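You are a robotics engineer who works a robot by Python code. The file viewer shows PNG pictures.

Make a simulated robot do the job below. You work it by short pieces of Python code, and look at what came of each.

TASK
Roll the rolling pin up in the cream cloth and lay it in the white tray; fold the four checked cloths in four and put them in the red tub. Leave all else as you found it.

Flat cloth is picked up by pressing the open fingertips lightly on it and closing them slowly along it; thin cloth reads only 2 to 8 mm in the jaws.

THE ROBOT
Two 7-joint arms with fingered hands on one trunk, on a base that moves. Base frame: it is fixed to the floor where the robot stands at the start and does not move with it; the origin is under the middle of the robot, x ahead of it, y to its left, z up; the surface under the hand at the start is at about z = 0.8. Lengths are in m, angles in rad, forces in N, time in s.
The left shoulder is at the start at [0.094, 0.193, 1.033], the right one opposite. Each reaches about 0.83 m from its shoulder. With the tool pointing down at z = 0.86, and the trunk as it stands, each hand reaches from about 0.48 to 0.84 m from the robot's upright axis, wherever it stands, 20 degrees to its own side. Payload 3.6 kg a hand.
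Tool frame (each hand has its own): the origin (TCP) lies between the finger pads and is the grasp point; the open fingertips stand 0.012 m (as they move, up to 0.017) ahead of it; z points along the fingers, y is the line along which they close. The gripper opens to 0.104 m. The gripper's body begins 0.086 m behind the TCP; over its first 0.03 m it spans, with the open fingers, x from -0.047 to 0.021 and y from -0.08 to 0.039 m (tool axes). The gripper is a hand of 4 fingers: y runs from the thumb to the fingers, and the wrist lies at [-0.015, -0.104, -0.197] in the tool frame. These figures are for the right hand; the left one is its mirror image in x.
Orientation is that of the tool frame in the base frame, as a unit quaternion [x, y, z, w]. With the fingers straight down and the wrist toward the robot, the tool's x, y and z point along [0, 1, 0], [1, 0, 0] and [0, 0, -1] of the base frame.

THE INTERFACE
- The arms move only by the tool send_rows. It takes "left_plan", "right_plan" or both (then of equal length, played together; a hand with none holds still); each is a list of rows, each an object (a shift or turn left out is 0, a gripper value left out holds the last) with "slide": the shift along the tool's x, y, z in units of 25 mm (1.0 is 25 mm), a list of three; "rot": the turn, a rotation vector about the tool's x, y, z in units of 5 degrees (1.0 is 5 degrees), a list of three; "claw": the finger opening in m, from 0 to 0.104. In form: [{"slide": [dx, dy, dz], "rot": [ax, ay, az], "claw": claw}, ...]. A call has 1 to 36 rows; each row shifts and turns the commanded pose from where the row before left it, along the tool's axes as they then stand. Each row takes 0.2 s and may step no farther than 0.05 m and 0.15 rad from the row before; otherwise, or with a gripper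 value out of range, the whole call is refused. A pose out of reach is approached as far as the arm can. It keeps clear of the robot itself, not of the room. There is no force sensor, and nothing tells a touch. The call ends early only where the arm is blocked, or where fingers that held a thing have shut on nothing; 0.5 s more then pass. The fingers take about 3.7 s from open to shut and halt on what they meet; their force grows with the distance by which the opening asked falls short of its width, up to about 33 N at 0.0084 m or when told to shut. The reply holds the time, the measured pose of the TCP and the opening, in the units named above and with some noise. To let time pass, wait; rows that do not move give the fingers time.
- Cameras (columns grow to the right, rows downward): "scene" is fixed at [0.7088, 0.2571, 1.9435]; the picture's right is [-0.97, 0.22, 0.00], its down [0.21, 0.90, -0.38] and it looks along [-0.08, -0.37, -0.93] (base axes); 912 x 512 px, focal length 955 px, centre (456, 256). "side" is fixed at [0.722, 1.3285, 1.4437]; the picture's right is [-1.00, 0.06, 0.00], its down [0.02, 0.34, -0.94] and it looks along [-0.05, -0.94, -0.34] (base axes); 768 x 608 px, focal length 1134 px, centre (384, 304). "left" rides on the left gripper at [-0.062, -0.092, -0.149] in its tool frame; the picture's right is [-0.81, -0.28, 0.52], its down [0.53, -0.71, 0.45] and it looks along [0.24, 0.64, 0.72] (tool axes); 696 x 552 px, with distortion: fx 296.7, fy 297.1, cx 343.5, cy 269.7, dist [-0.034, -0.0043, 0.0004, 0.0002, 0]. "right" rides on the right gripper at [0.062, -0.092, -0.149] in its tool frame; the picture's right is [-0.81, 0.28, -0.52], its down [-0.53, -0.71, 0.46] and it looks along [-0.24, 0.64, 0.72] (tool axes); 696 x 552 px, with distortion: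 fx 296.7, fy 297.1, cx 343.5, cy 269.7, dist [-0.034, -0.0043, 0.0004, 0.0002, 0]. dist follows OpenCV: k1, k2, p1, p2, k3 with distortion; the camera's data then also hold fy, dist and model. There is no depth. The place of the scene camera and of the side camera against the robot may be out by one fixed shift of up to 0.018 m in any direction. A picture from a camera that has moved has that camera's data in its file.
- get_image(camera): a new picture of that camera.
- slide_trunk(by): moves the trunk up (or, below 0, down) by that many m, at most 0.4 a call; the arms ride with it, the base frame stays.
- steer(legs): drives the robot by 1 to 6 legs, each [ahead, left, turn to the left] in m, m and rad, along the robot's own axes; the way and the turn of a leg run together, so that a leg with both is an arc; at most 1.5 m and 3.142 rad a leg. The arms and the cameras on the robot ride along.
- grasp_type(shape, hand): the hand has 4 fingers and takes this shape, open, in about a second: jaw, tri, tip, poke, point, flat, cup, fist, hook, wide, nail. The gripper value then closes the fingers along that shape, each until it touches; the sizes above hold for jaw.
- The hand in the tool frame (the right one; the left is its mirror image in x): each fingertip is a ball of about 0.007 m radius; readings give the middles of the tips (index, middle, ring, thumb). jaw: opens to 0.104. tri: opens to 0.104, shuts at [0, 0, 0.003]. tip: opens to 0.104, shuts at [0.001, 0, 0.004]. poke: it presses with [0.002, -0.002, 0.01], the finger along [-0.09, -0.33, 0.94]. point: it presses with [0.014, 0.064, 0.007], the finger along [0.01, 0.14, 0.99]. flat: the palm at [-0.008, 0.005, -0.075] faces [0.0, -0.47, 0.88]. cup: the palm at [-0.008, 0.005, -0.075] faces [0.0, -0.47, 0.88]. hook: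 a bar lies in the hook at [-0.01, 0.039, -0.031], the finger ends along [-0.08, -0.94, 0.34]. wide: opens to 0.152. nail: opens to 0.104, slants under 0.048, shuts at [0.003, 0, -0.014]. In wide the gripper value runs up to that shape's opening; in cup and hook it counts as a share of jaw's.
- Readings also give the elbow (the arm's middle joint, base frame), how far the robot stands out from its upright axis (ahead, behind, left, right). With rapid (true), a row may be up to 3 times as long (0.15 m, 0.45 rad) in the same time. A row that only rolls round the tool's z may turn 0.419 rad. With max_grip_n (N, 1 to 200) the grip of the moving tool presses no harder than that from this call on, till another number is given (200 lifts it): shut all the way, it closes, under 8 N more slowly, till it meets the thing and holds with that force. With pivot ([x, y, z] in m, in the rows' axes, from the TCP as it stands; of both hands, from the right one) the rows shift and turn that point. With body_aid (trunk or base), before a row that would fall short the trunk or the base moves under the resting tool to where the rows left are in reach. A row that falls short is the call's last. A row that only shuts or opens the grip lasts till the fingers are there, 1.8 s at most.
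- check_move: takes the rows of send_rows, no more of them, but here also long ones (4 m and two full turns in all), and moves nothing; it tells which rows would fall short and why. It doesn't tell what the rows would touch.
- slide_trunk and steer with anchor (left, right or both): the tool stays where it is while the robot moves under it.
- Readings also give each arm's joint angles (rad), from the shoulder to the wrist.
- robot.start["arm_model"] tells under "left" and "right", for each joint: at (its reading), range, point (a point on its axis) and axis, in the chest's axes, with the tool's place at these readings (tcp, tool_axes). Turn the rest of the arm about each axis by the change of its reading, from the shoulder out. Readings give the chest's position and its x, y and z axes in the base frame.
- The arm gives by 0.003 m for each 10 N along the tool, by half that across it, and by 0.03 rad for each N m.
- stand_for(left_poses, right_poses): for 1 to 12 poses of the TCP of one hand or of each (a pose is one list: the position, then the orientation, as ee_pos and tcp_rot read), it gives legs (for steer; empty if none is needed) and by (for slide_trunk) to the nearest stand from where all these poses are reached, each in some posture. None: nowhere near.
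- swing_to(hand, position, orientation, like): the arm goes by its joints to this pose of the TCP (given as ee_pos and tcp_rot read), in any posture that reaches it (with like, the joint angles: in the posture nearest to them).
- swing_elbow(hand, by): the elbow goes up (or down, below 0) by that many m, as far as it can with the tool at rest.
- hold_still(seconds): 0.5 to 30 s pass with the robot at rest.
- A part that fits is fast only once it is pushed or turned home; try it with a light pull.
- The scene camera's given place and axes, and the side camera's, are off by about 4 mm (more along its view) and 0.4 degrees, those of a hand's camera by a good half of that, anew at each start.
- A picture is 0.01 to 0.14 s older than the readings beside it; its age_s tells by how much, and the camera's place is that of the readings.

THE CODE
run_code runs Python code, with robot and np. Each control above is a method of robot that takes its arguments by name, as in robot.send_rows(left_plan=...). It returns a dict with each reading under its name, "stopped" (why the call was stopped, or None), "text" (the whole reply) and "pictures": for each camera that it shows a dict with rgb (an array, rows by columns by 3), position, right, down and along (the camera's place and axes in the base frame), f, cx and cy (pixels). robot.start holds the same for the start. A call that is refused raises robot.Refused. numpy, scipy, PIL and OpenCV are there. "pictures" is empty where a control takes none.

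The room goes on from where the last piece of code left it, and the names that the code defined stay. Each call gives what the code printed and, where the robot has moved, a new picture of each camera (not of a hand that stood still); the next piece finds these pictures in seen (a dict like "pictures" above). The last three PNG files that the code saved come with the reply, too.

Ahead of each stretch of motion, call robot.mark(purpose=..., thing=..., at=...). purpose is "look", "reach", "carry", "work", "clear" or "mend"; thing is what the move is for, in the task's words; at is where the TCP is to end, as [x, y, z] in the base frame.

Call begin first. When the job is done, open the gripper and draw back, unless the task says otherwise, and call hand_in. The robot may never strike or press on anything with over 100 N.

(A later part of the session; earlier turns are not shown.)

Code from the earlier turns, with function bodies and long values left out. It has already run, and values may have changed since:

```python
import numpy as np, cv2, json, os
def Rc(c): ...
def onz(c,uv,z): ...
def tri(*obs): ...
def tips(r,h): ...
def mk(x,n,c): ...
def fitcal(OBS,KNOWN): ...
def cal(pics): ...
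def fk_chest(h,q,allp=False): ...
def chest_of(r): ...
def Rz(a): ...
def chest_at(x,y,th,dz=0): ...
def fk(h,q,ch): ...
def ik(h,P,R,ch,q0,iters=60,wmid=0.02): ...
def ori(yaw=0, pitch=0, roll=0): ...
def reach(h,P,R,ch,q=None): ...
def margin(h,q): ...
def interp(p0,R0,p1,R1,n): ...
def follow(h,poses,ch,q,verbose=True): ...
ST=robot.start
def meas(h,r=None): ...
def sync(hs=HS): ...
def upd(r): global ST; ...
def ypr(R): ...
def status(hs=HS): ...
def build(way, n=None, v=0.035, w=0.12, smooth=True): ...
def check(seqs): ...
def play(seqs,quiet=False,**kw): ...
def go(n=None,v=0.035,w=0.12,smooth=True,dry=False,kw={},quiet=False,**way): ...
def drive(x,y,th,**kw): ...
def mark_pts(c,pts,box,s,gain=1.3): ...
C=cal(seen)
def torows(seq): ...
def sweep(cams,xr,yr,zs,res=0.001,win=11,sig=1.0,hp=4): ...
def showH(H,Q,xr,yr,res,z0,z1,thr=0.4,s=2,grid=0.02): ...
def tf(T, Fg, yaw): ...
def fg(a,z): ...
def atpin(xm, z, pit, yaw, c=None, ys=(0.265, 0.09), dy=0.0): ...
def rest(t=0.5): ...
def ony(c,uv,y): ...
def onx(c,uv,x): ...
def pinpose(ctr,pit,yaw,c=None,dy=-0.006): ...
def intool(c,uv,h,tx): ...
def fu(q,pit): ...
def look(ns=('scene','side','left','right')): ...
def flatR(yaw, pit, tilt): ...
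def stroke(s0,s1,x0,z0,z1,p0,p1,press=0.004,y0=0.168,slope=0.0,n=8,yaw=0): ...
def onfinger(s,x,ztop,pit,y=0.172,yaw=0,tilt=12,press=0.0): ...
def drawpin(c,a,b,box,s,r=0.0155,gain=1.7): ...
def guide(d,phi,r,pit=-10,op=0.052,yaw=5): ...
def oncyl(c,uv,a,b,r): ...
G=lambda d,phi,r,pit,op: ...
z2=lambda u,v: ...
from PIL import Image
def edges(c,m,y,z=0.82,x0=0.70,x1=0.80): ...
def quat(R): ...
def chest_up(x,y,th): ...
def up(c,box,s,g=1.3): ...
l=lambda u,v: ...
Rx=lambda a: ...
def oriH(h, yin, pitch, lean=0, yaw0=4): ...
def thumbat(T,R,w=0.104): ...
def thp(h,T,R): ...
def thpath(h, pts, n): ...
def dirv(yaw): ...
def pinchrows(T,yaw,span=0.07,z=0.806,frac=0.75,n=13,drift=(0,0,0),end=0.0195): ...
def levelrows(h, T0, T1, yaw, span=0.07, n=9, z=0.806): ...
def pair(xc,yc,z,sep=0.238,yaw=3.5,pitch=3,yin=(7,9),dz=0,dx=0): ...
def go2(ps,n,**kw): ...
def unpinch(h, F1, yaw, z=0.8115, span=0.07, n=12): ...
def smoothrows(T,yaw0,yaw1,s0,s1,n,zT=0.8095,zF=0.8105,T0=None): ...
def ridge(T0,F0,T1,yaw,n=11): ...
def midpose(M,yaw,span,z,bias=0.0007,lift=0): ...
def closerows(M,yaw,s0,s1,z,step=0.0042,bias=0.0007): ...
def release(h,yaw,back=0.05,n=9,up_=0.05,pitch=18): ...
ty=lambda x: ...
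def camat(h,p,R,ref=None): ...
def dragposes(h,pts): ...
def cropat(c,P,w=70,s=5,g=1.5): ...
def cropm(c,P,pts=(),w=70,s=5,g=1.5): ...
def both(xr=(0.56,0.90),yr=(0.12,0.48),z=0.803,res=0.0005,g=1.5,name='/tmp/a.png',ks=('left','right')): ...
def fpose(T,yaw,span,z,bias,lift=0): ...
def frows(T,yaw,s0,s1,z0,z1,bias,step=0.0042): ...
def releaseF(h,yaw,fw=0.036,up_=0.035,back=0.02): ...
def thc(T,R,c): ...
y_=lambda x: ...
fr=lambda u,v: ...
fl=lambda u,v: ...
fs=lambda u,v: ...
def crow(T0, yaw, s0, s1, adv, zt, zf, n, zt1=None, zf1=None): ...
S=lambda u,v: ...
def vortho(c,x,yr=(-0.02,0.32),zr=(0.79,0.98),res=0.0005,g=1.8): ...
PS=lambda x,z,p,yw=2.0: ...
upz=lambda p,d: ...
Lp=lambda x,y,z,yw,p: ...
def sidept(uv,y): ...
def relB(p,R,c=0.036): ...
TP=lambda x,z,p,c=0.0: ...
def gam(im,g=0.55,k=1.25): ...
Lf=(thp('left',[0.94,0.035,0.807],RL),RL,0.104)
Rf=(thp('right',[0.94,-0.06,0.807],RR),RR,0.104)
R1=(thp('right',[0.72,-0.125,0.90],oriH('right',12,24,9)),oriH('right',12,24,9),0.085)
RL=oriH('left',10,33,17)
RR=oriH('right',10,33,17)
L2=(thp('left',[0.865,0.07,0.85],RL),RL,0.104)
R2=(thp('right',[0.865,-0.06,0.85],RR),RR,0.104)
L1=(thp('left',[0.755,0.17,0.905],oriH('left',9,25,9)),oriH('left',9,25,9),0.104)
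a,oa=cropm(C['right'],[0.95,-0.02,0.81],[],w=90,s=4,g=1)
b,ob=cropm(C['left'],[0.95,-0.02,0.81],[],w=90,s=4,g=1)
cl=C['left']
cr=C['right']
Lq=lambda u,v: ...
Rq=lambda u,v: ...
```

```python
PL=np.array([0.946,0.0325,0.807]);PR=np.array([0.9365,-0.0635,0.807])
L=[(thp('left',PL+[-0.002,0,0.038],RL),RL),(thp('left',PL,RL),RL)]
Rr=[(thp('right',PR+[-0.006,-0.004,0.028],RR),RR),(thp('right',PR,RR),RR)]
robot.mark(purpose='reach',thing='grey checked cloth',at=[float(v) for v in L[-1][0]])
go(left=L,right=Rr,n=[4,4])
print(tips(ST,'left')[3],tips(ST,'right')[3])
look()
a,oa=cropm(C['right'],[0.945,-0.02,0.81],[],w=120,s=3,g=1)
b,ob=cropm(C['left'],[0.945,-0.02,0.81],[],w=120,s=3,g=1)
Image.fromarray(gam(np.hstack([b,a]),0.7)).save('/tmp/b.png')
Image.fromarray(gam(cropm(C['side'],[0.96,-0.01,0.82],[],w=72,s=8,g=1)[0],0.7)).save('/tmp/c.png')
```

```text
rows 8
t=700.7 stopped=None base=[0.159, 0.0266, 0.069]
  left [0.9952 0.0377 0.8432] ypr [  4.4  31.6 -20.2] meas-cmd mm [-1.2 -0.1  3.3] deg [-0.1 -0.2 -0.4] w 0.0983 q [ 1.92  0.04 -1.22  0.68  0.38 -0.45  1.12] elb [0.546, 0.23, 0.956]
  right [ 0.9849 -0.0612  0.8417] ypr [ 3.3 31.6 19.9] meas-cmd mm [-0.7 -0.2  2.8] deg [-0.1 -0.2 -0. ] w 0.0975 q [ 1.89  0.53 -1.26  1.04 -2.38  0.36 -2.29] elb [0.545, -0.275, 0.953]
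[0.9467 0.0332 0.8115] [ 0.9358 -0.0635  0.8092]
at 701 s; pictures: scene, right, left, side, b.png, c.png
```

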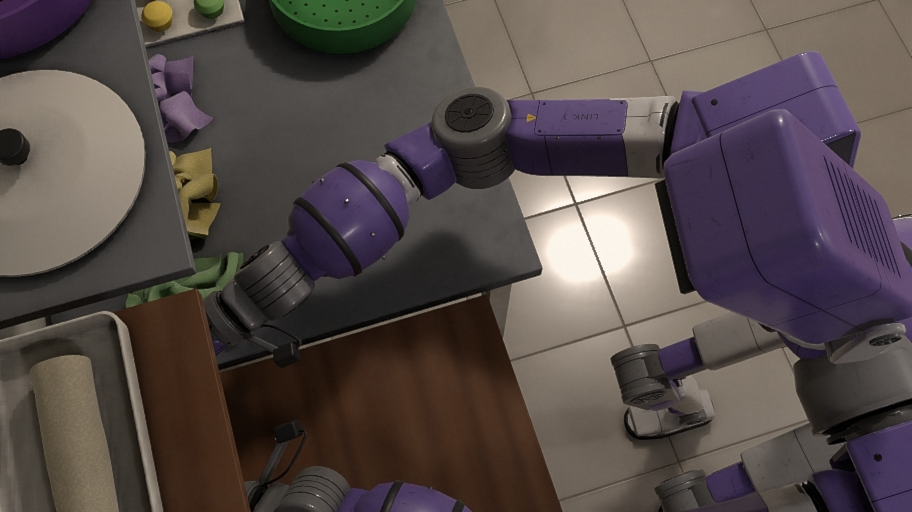

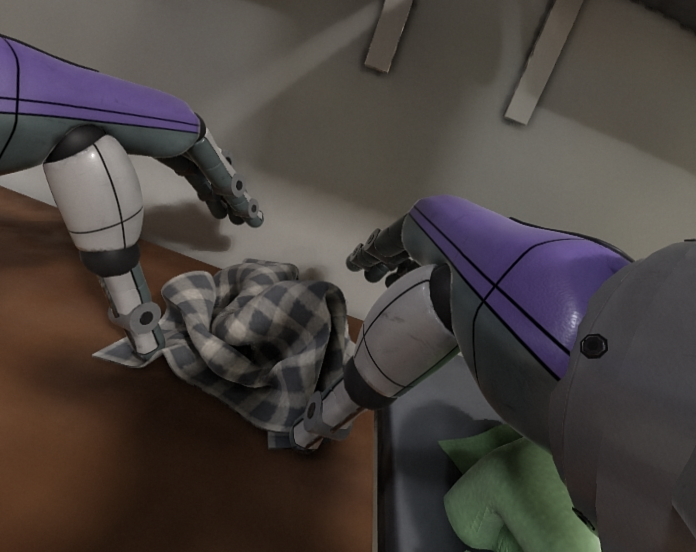

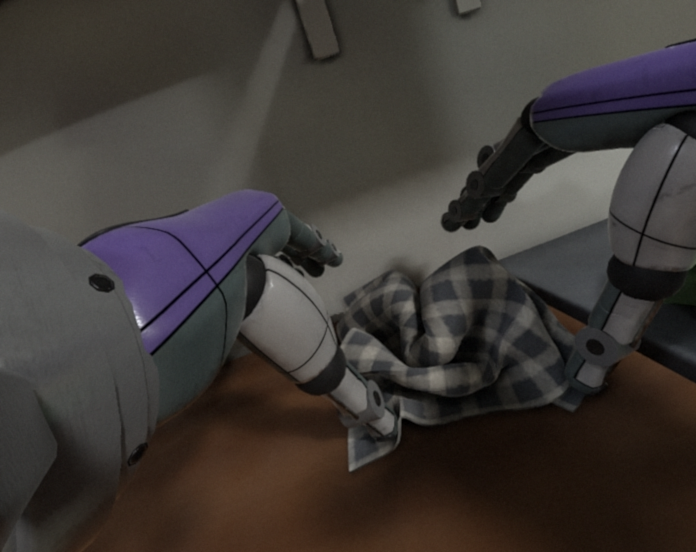

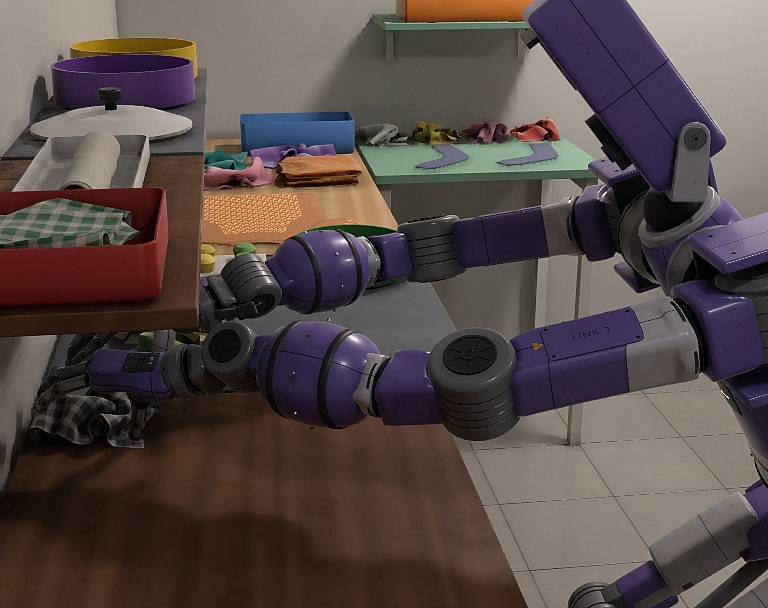

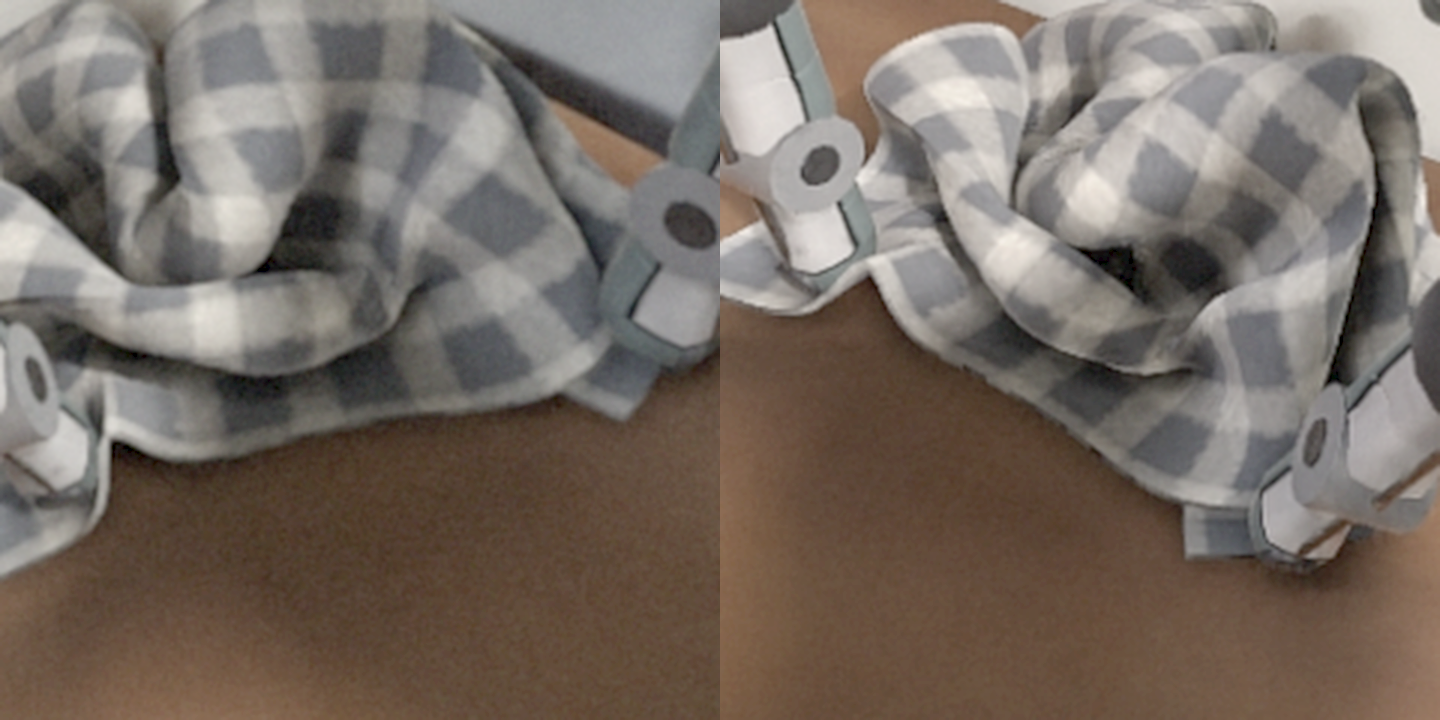

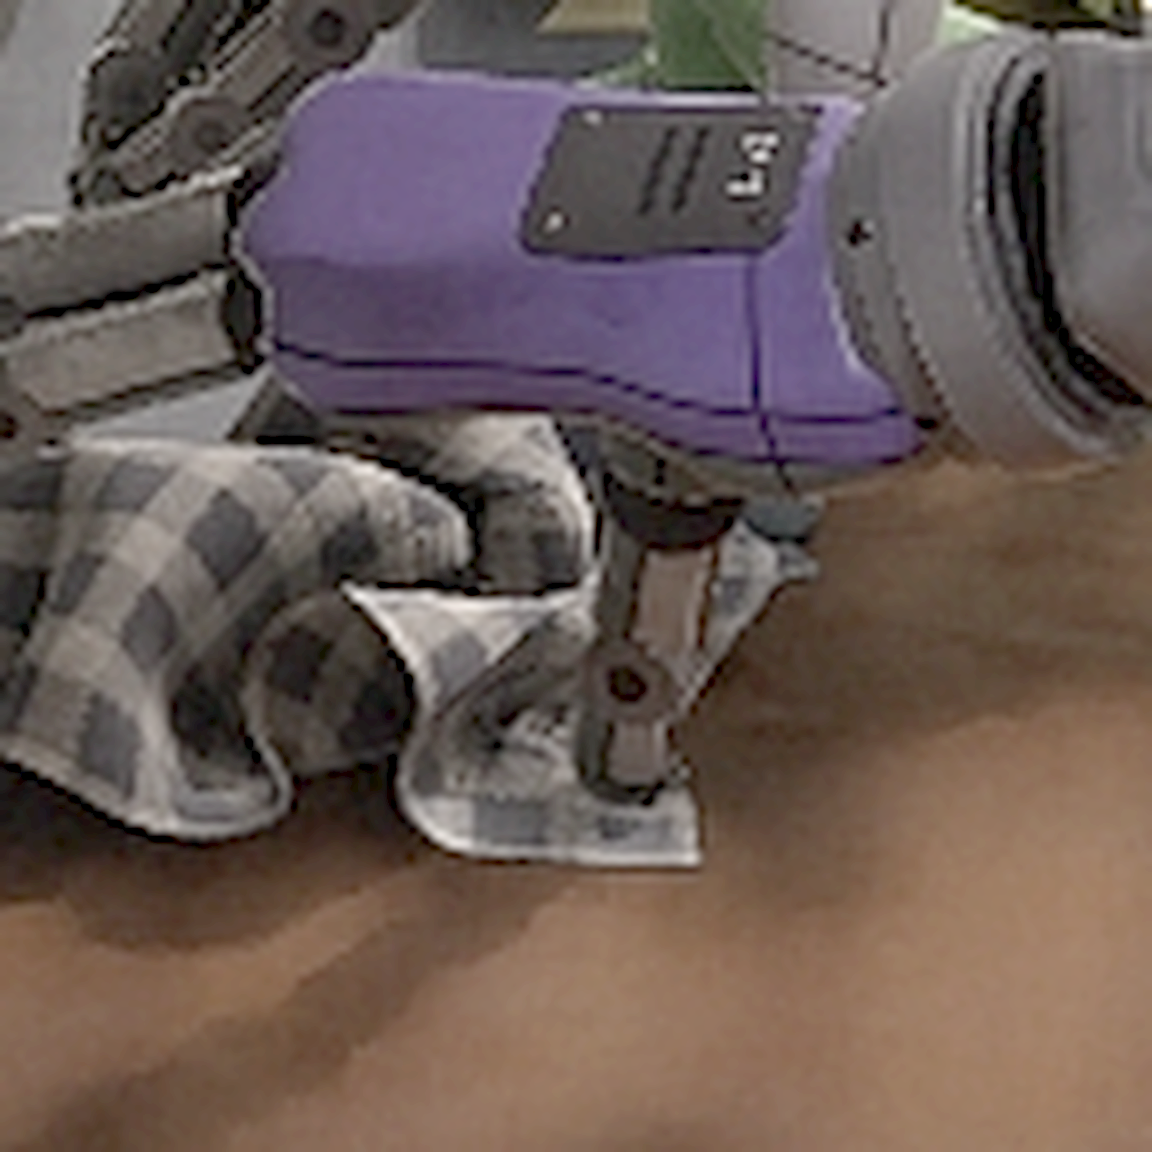

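```python
def o2(h,yin,p,l): return oriH(h,yin,p,l)
PL1=np.array([0.85,0.115,0.807]);PR1=np.array([0.848,-0.058,0.807])
RL1=oriH('left',9,29,13);RR1=oriH('right',9,29,13)
L=thpath('left',[(PL,RL),(PL1,RL1)],[10]);Rr=thpath('right',[(PR,RR),(PR1,RR1)],[10])
robot.mark(purpose='work',thing='grey checked cloth',at=[float(v) for v in L[-1][0]])
go(left=L,right=Rr,n=[1]*10,smooth=False)
print(tips(ST,'left')[3],tips(ST,'right')[3])
look()
both((0.78,1.08),(-0.15,0.20),0.804,0.0005,1.7,'/tmp/a.png',('left','right'))
```

```text
rows 10
t=703.4 stopped=None base=[0.159, 0.0266, 0.069]
  left [0.902  0.1183 0.8383] ypr [  2.1  28.4 -15. ] meas-cmd mm [-0.3  0.4  1.2] deg [-0.2 -0.2 -0.1] w 0.0915 q [ 1.83  0.51 -1.25  1.46  0.36 -0.79  1.23] elb [0.504, 0.37, 0.937]
  right [ 0.899  -0.0532  0.8376] ypr [ 6.  28.5 15. ] meas-cmd mm [ 0.4 -0.3  1.5] deg [ 0.2 -0.3  0.3] w 0.0986 q [ 1.76  0.72 -1.16  1.56 -2.65  0.69 -2.07] elb [0.509, -0.328, 0.934]
[0.8558 0.1158 0.8114] [ 0.8463 -0.0536  0.8092]
at 706 s; pictures: scene, right, left, side, a.png
```

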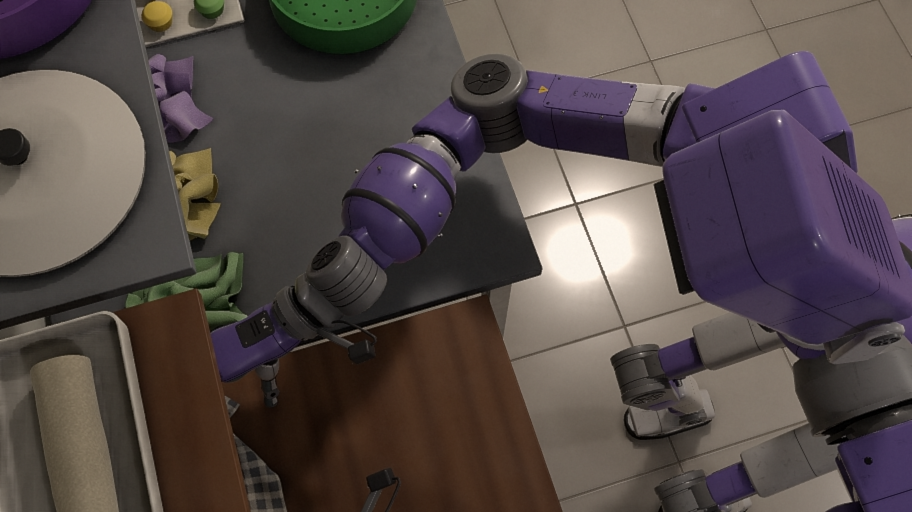

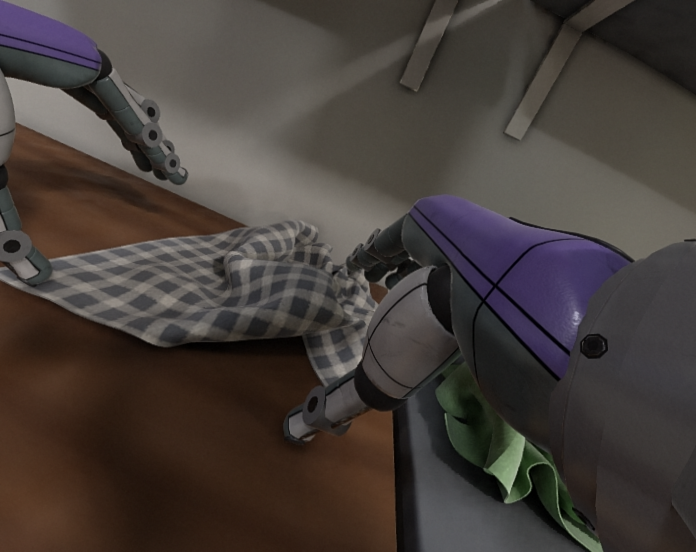

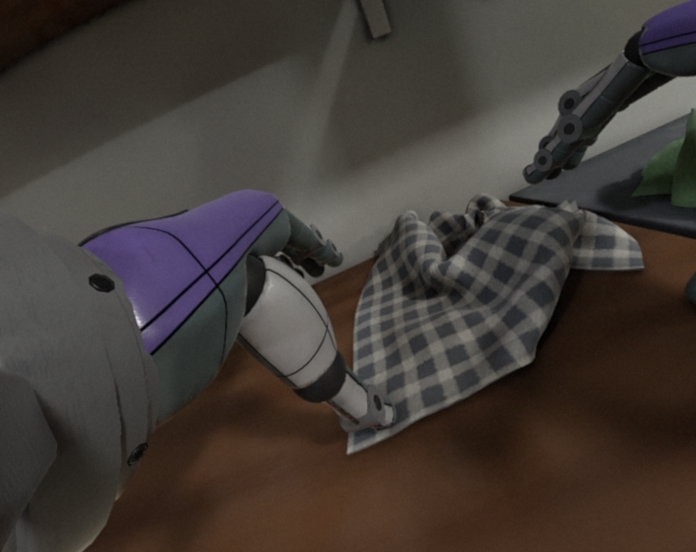

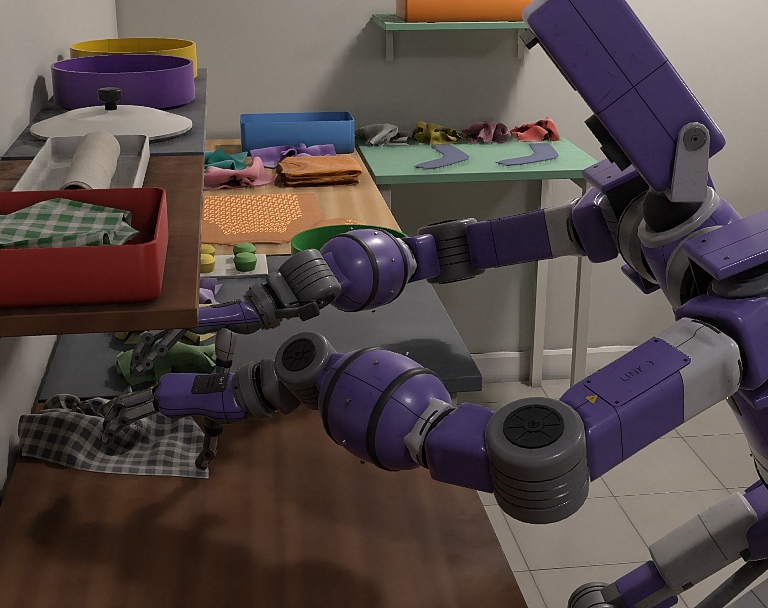

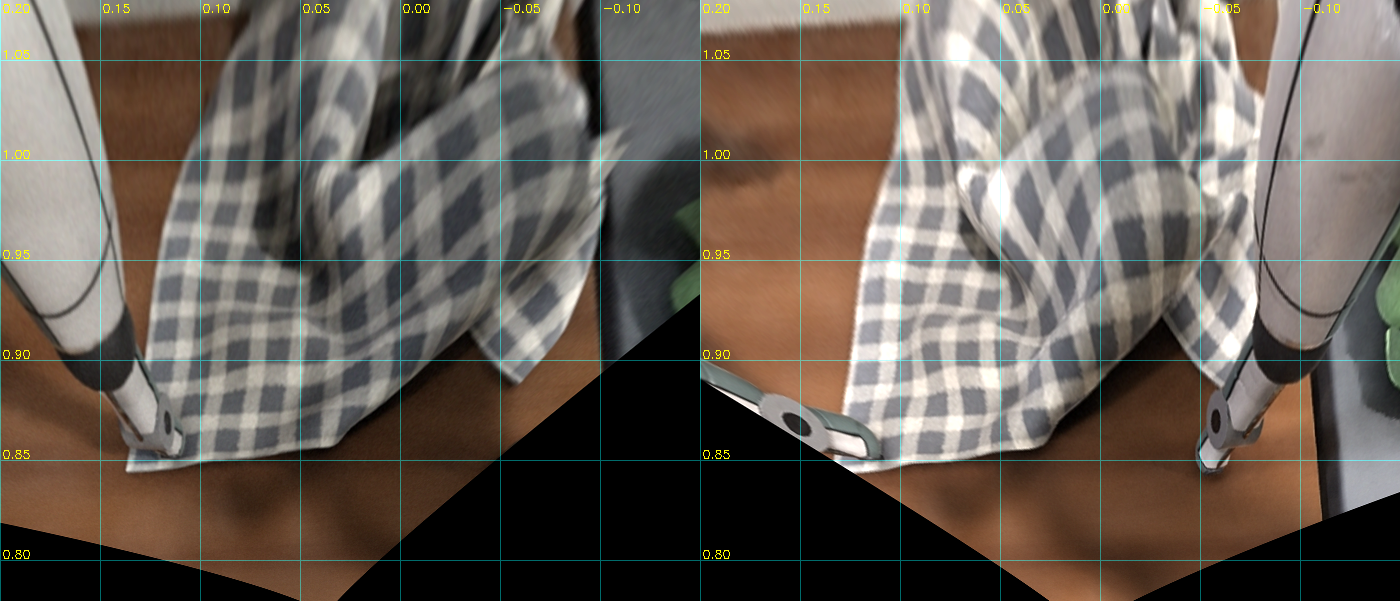

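```python
PL2=np.array([0.860,0.1205,0.807]);PR2=np.array([0.908,-0.0615,0.807])
RR2=oriH('right',9,30,13)
L=[(thp('left',PL1+[0.002,0,0.010],RL1),RL1),(thp('left',PL2+[0,0,0.011],RL1),RL1),(thp('left',PL2,RL1),RL1)]
Rr=[(thp('right',PR1+[0.012,0,0.014],RR1),RR1),(thp('right',PR2+[-0.003,0,0.014],RR2),RR2),(thp('right',PR2,RR2),RR2)]
robot.mark(purpose='mend',thing='grey checked cloth',at=[float(v) for v in Rr[-1][0]])
go(left=L,right=Rr,n=[2,3,3])
PL3=np.array([0.785,0.168,0.807]);PR3=np.array([0.79,-0.045,0.807])
RL3=oriH('left',7,24,8);RR3=oriH('right',7,24,8)
L=thpath('left',[(PL2,RL1),(PL3,RL3)],[11]);Rr=thpath('right',[(PR2,RR2),(PR3,RR3)],[11])
robot.mark(purpose='work',thing='grey checked cloth',at=[float(v) for v in L[-1][0]])
go(left=L,right=Rr,n=[1]*11,smooth=False)
print(tips(ST,'left')[3],tips(ST,'right')[3])
look()
both((0.74,1.08),(-0.15,0.23),0.804,0.0005,1.7,'/tmp/a.png',('left','right'))
```

```text
rows 8
t=709.3 stopped=None base=[0.159, 0.0266, 0.069]
  left [0.9116 0.1236 0.8399] ypr [  2.1  28.3 -14.9] meas-cmd mm [-0.7  0.2  2.8] deg [-0.1 -0.1 -0.1] w 0.1023 q [ 1.84  0.49 -1.25  1.41  0.39 -0.76  1.2 ] elb [0.506, 0.367, 0.939]
  right [ 0.9581 -0.0561  0.8396] ypr [ 5.6 29.3 15.5] meas-cmd mm [-0.1  0.6  2.6] deg [ 0.5 -0.1  0.2] w 0.0979 q [ 1.85  0.58 -1.21  1.22 -2.5   0.53 -2.24] elb [0.536, -0.29, 0.947]
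rows 11
t=712.3 stopped=None base=[0.159, 0.0266, 0.069]
  left [0.8399 0.1692 0.8356] ypr [ 0.7 24.  -9.3] meas-cmd mm [ 0.4 -0.1  2.5] deg [-0.5 -0.3 -0. ] w 0.101 q [ 1.83  0.72 -1.27  1.75  0.44 -0.96  1.2 ] elb [0.469, 0.425, 0.948]
  right [ 0.8425 -0.0389  0.8335] ypr [ 7.5 24.2  8.9] meas-cmd mm [-0.  -0.8  1.4] deg [ 0.2 -0.4  0.1] w 0.0933 q [ 1.77  0.76 -1.2   1.8  -2.7   0.96 -2.  ] elb [0.504, -0.3379, 0.938]
[0.7865 0.1685 0.8099] [ 0.7947 -0.0436  0.8105]
at 715 s; pictures: scene, right, left, side, a.png
```

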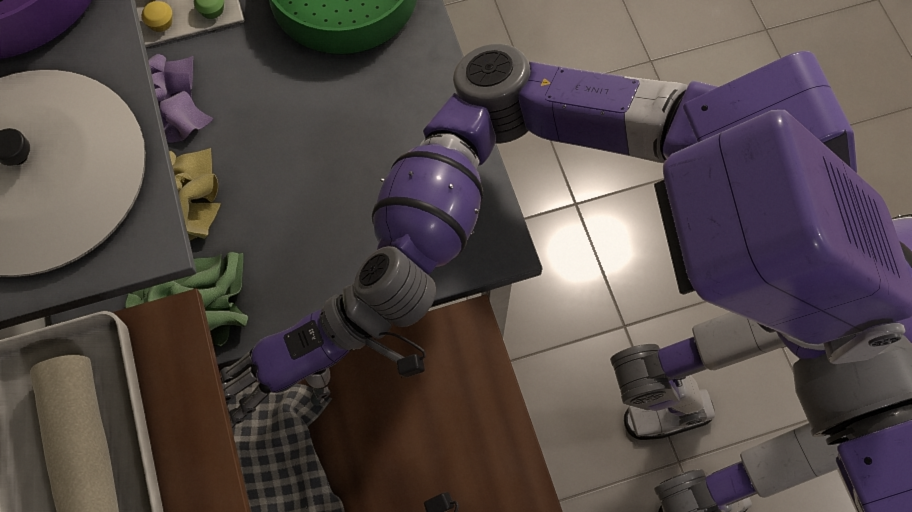

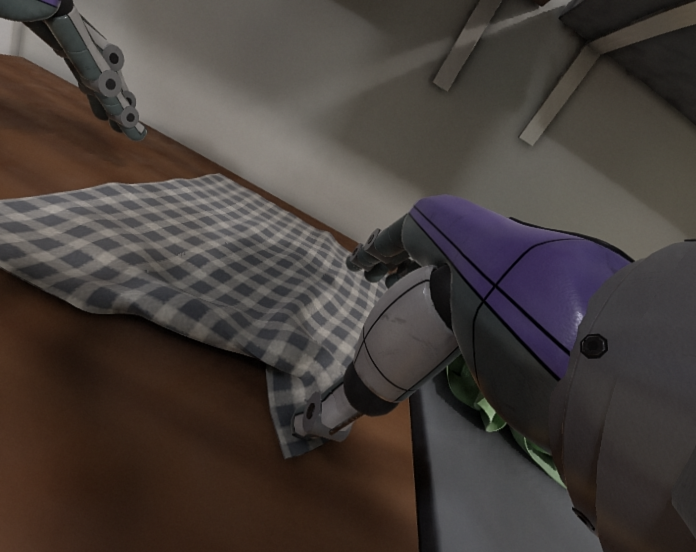

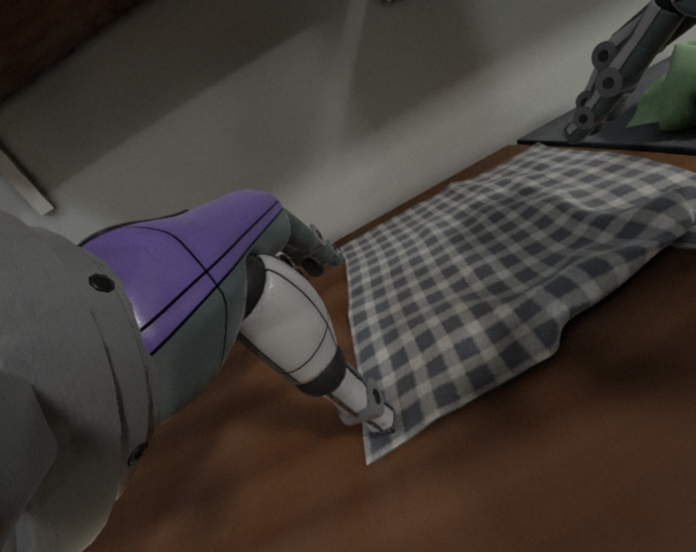

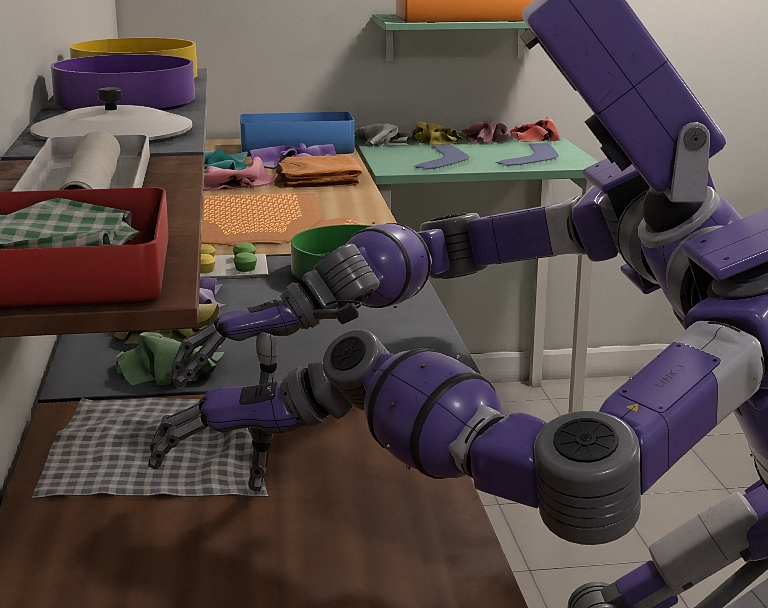

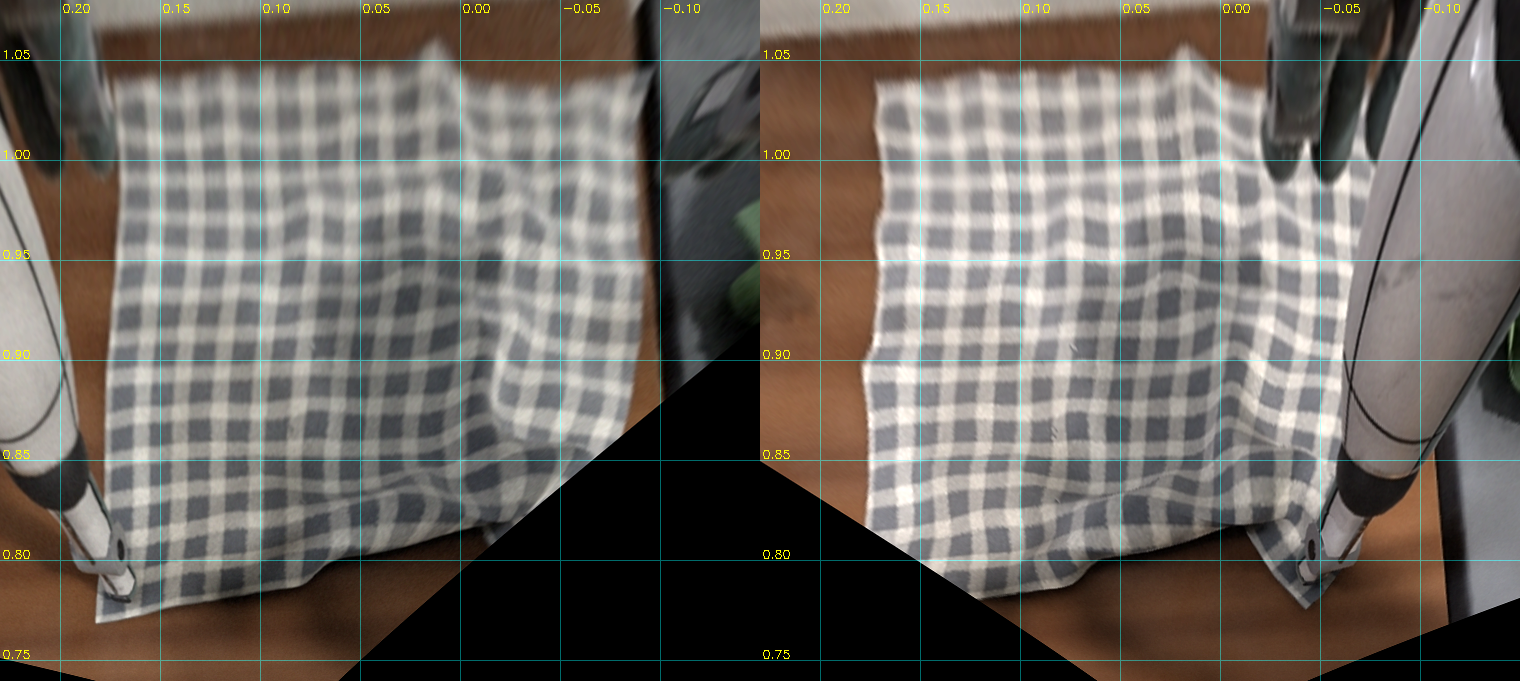

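```python
PL4=np.array([0.715,0.188,0.807]);PR4=np.array([0.722,-0.049,0.807])
PL5=np.array([0.634,0.197,0.807]);PR5=np.array([0.645,-0.045,0.807])
RL4=oriH('left',6,19,4);RR4=oriH('right',12,19,4);RL5=oriH('left',5,15,2);RR5=oriH('right',12,15,2)
L=thpath('left',[(PL3,RL3),(PL4,RL4),(PL5,RL5)],[7,8]);Rr=thpath('right',[(PR3,RR3),(PR4,RR4),(PR5,RR5)],[7,8])
go(left=L,right=Rr,n=[1]*15,smooth=False,dry=True)
robot.mark(purpose='work',thing='grey checked cloth',at=[float(v) for v in L[-1][0]])
go(left=L,right=Rr,n=[1]*15,smooth=False)
print(tips(ST,'left')[3],tips(ST,'right')[3])
look()
both((0.58,0.94),(-0.12,0.26),0.803,0.0005,1.7,'/tmp/a.png',('left','right'))
Image.fromarray(gam(cropm(C['side'],[0.76,0.08,0.81],[],w=150,s=4,g=1)[0],0.7)).save('/tmp/c.png')
```

```text
rows 15 every row is in reach
left fingertips at the last pose, as now bent (base frame): [[0.747, 0.192, 0.837], [0.75, 0.209, 0.836], [0.75, 0.226, 0.839], [0.638, 0.198, 0.808]]
right fingertips at the last pose, as now bent (base frame): [[0.751, -0.01, 0.836], [0.758, -0.026, 0.834], [0.762, -0.042, 0.838], [0.649, -0.043, 0.807]]
rows 15
t=720.7 stopped=None base=[0.159, 0.0266, 0.069]
  left [0.6921 0.1988 0.8259] ypr [-0.6 15.1 -2.1] meas-cmd mm [0.3 1.7 1.4] deg [-0.1 -0.1 -0.2] w 0.0931 q [ 1.82  0.98 -1.3   2.29  0.53 -1.32  1.28] elb [0.412, 0.481, 0.966]
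  right [ 0.6991 -0.0309  0.8252] ypr [15.6 15.2  2.3] meas-cmd mm [ 0.  -1.1  1.5] deg [ 0.2 -0.1  0.2] w 0.0928 q [ 1.77  0.89 -1.24  2.28 -2.6   1.3  -1.96] elb [0.48, -0.369, 0.947]
[0.6428 0.1978 0.8095] [ 0.6496 -0.0432  0.8099]
at 723 s; pictures: scene, right, left, side, a.png, c.png
```

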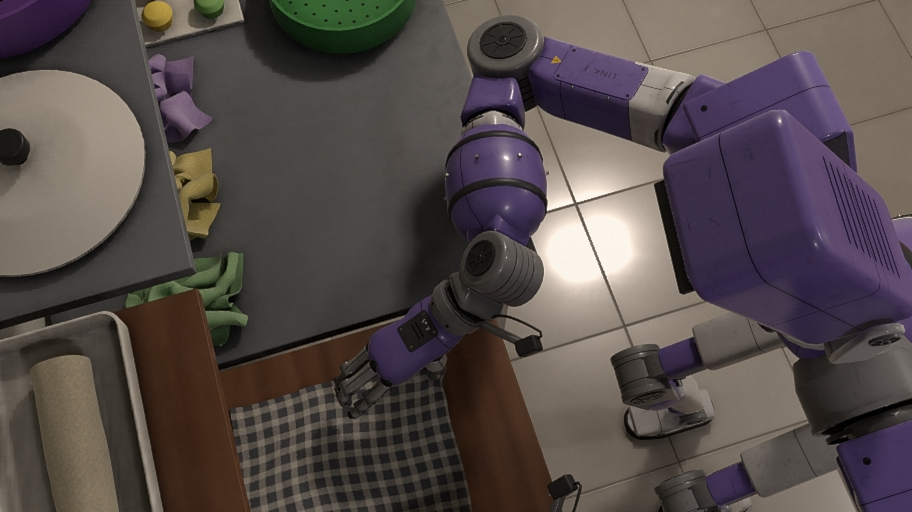

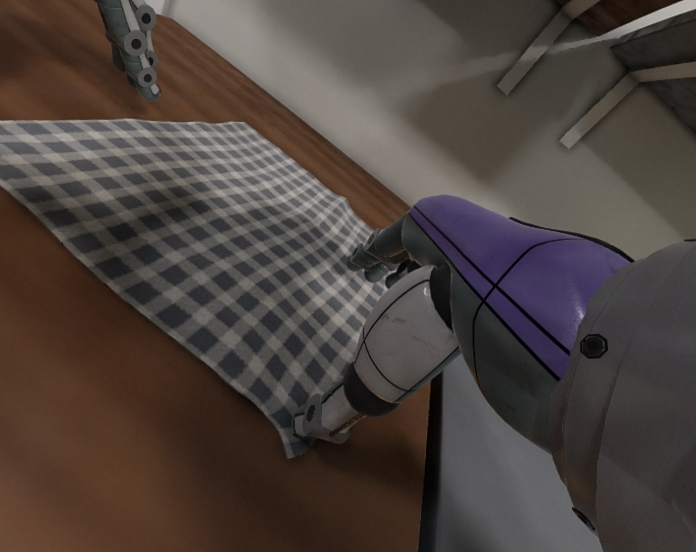

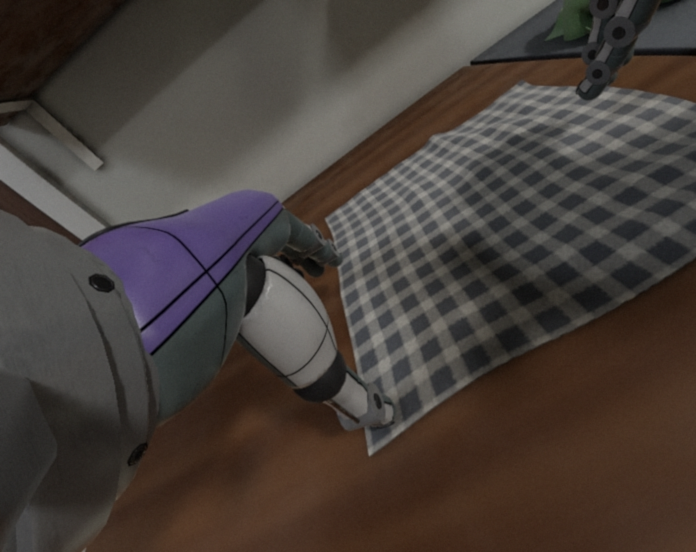

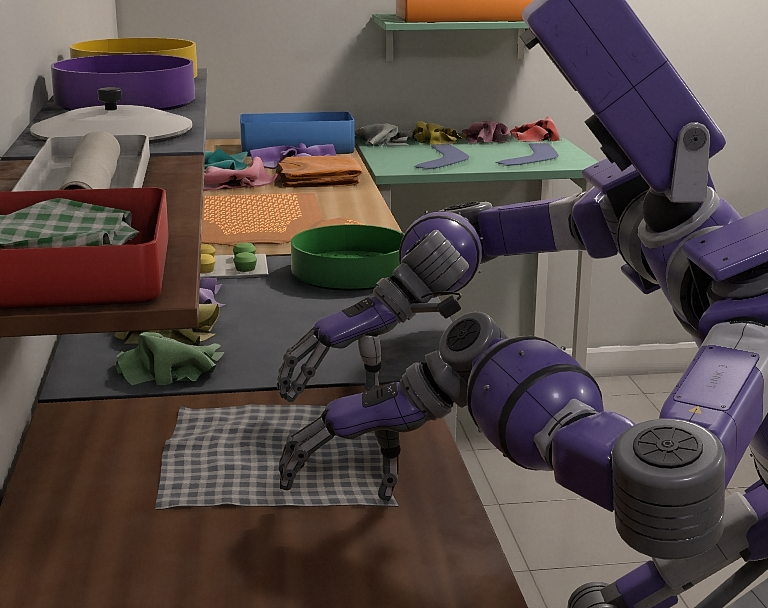

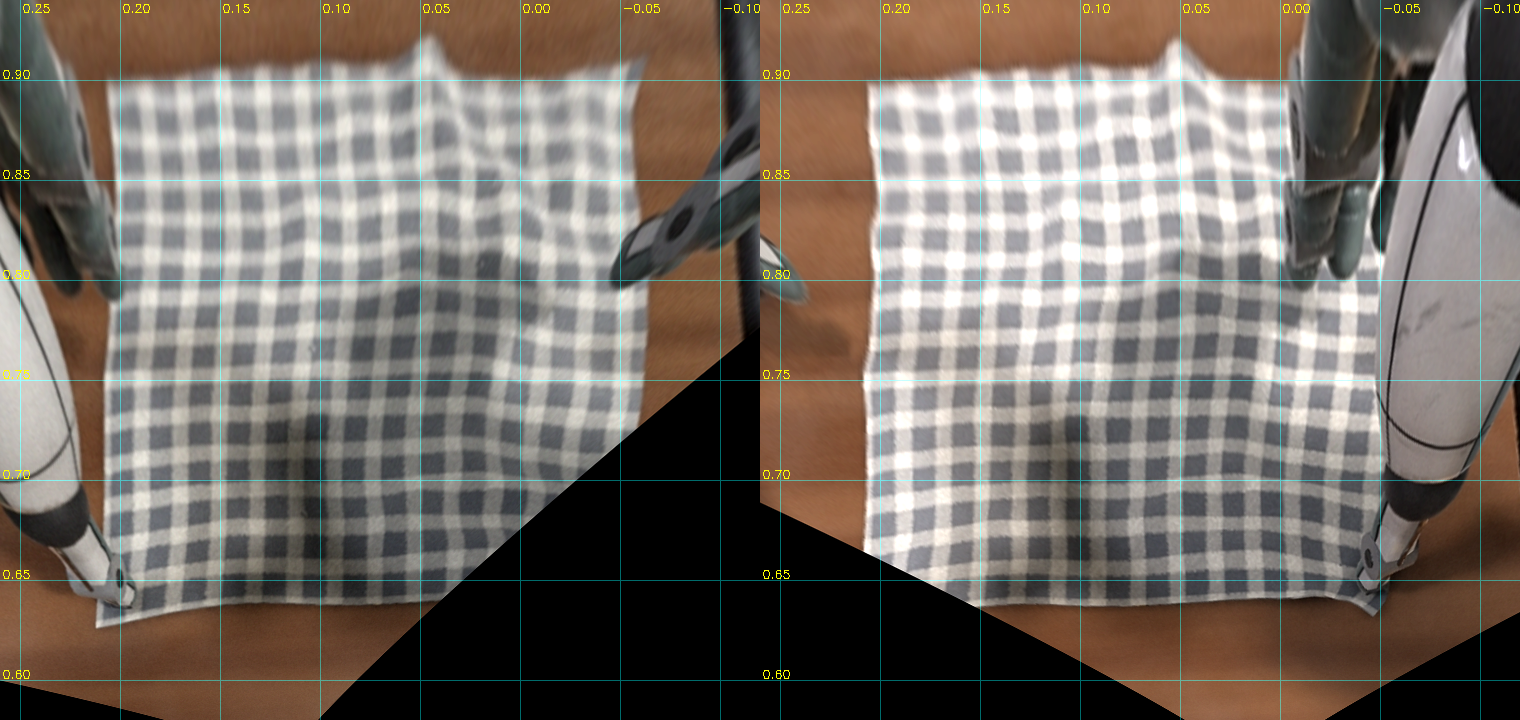

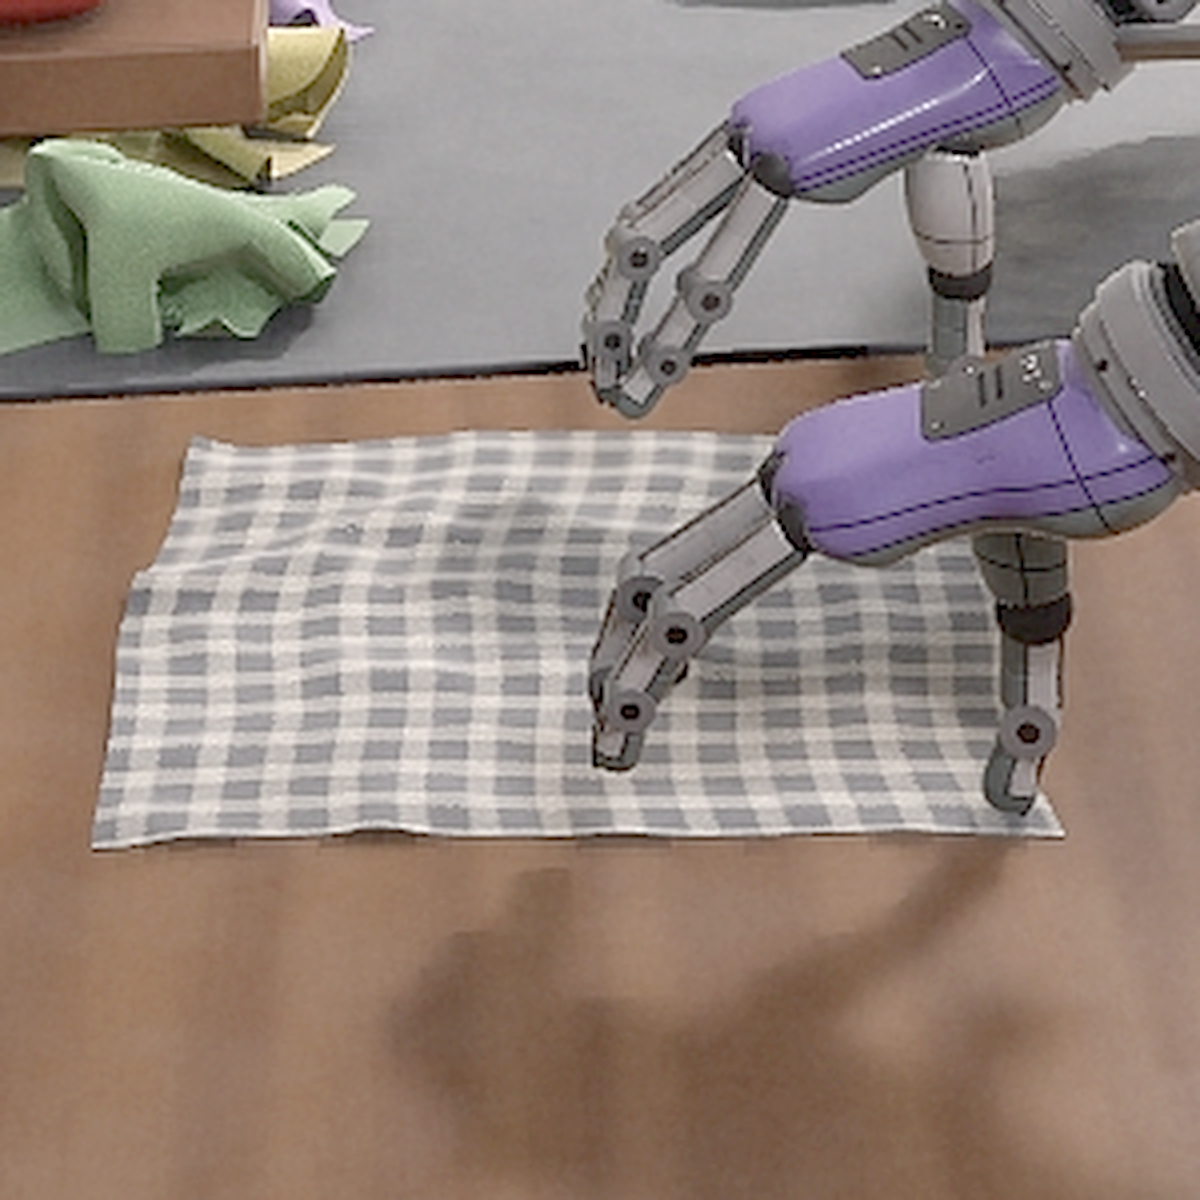

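```python
YL=-3;YR=6;s0=0.074
TL=np.array([0.7245,0.1725]);TR=np.array([0.7305,-0.0235])
N=7
Lr=crow(TL,YL,s0,0.045,0.003,0.8070,0.8074,N)
Rr=crow(TR,YR,s0,0.045,0.003,0.8069,0.8063,N)
l0=(thp('left',PL5+[0.008,-0.002,0.02],oriH('left',5,13,2)),oriH('left',5,13,2),0.095);r0=(thp('right',PR5+[0.008,0.002,0.02],oriH('right',11,13,2)),oriH('right',11,13,2),0.095)
Lall=[l0,upz(Lr[0],0.016),Lr[0]];Rall=[r0,upz(Rr[0],0.016),Rr[0]]
robot.mark(purpose='reach',thing='grey checked cloth',at=[float(v) for v in Lr[0][0]])
go(left=Lall,right=Rall,n=[2,7,3])
print(tips(ST,'left'),tips(ST,'right'))
go(left=Lr[1:],right=Rr[1:],n=[1]*N,smooth=False)
print(tips(ST,'left'),tips(ST,'right'))
look()
both((0.58,0.94),(-0.12,0.26),0.803,0.0005,1.7,'/tmp/a.png',('left','right'))
Image.fromarray(gam(cropm(C['side'],[0.76,0.12,0.81],[],w=130,s=4,g=1)[0],0.7)).save('/tmp/c.png')
```

```text
rows 12
t=727.0 stopped=None base=[0.159, 0.0266, 0.069]
  left [0.7617 0.1714 0.814 ] ypr [-3.3  1.5 -0.1] meas-cmd mm [0.3 0.8 3.3] deg [-0.1 -0.4 -0.3] w 0.059 q [ 1.95  0.7  -1.31  1.82  0.85 -1.32  1.  ] elb [0.48, 0.422, 0.973]
  right [ 0.7677 -0.0201  0.8126] ypr [6.2 0.7 0.3] meas-cmd mm [ 0.4 -0.5  2.5] deg [ 0.3 -0.3  0.2] w 0.0579 q [ 1.92  0.63 -1.27  1.82 -2.35  1.43 -2.06] elb [0.535, -0.302, 0.963]
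[[0.7979 0.1638 0.8104]
 [0.7991 0.1803 0.8106]
 [0.8003 0.1973 0.8145]
 [0.725  0.1738 0.8099]] [[ 0.8032 -0.011   0.8094]
 [ 0.8045 -0.027   0.8089]
 [ 0.8072 -0.0433  0.8128]
 [ 0.7306 -0.0242  0.8096]]
rows 7
t=728.9 stopped=None base=[0.159, 0.0266, 0.069]
  left [0.7508 0.1718 0.8137] ypr [-3.2  2.  -0.2] meas-cmd mm [0.9 0.6 3. ] deg [-0.2 -0.2 -0.2] w 0.0299 q [ 1.94  0.73 -1.3   1.88  0.83 -1.34  1.03] elb [0.475, 0.428, 0.972]
  right [ 0.7569 -0.0214  0.8127] ypr [6.2 0.8 0.3] meas-cmd mm [ 1.1 -0.6  2.6] deg [ 0.3 -0.3  0.2] w 0.0297 q [ 1.91  0.65 -1.27  1.87 -2.35  1.45 -2.03] elb [0.532, -0.308, 0.962]
[[0.7726 0.1643 0.8101]
 [0.7739 0.1818 0.8112]
 [0.7755 0.1983 0.8143]
 [0.7282 0.1735 0.8111]] [[ 0.7786 -0.0128  0.8089]
 [ 0.7792 -0.03    0.8087]
 [ 0.7817 -0.0474  0.8124]
 [ 0.7351 -0.0239  0.8097]]
at 729 s; pictures: scene, right, left, side, a.png, c.png
```

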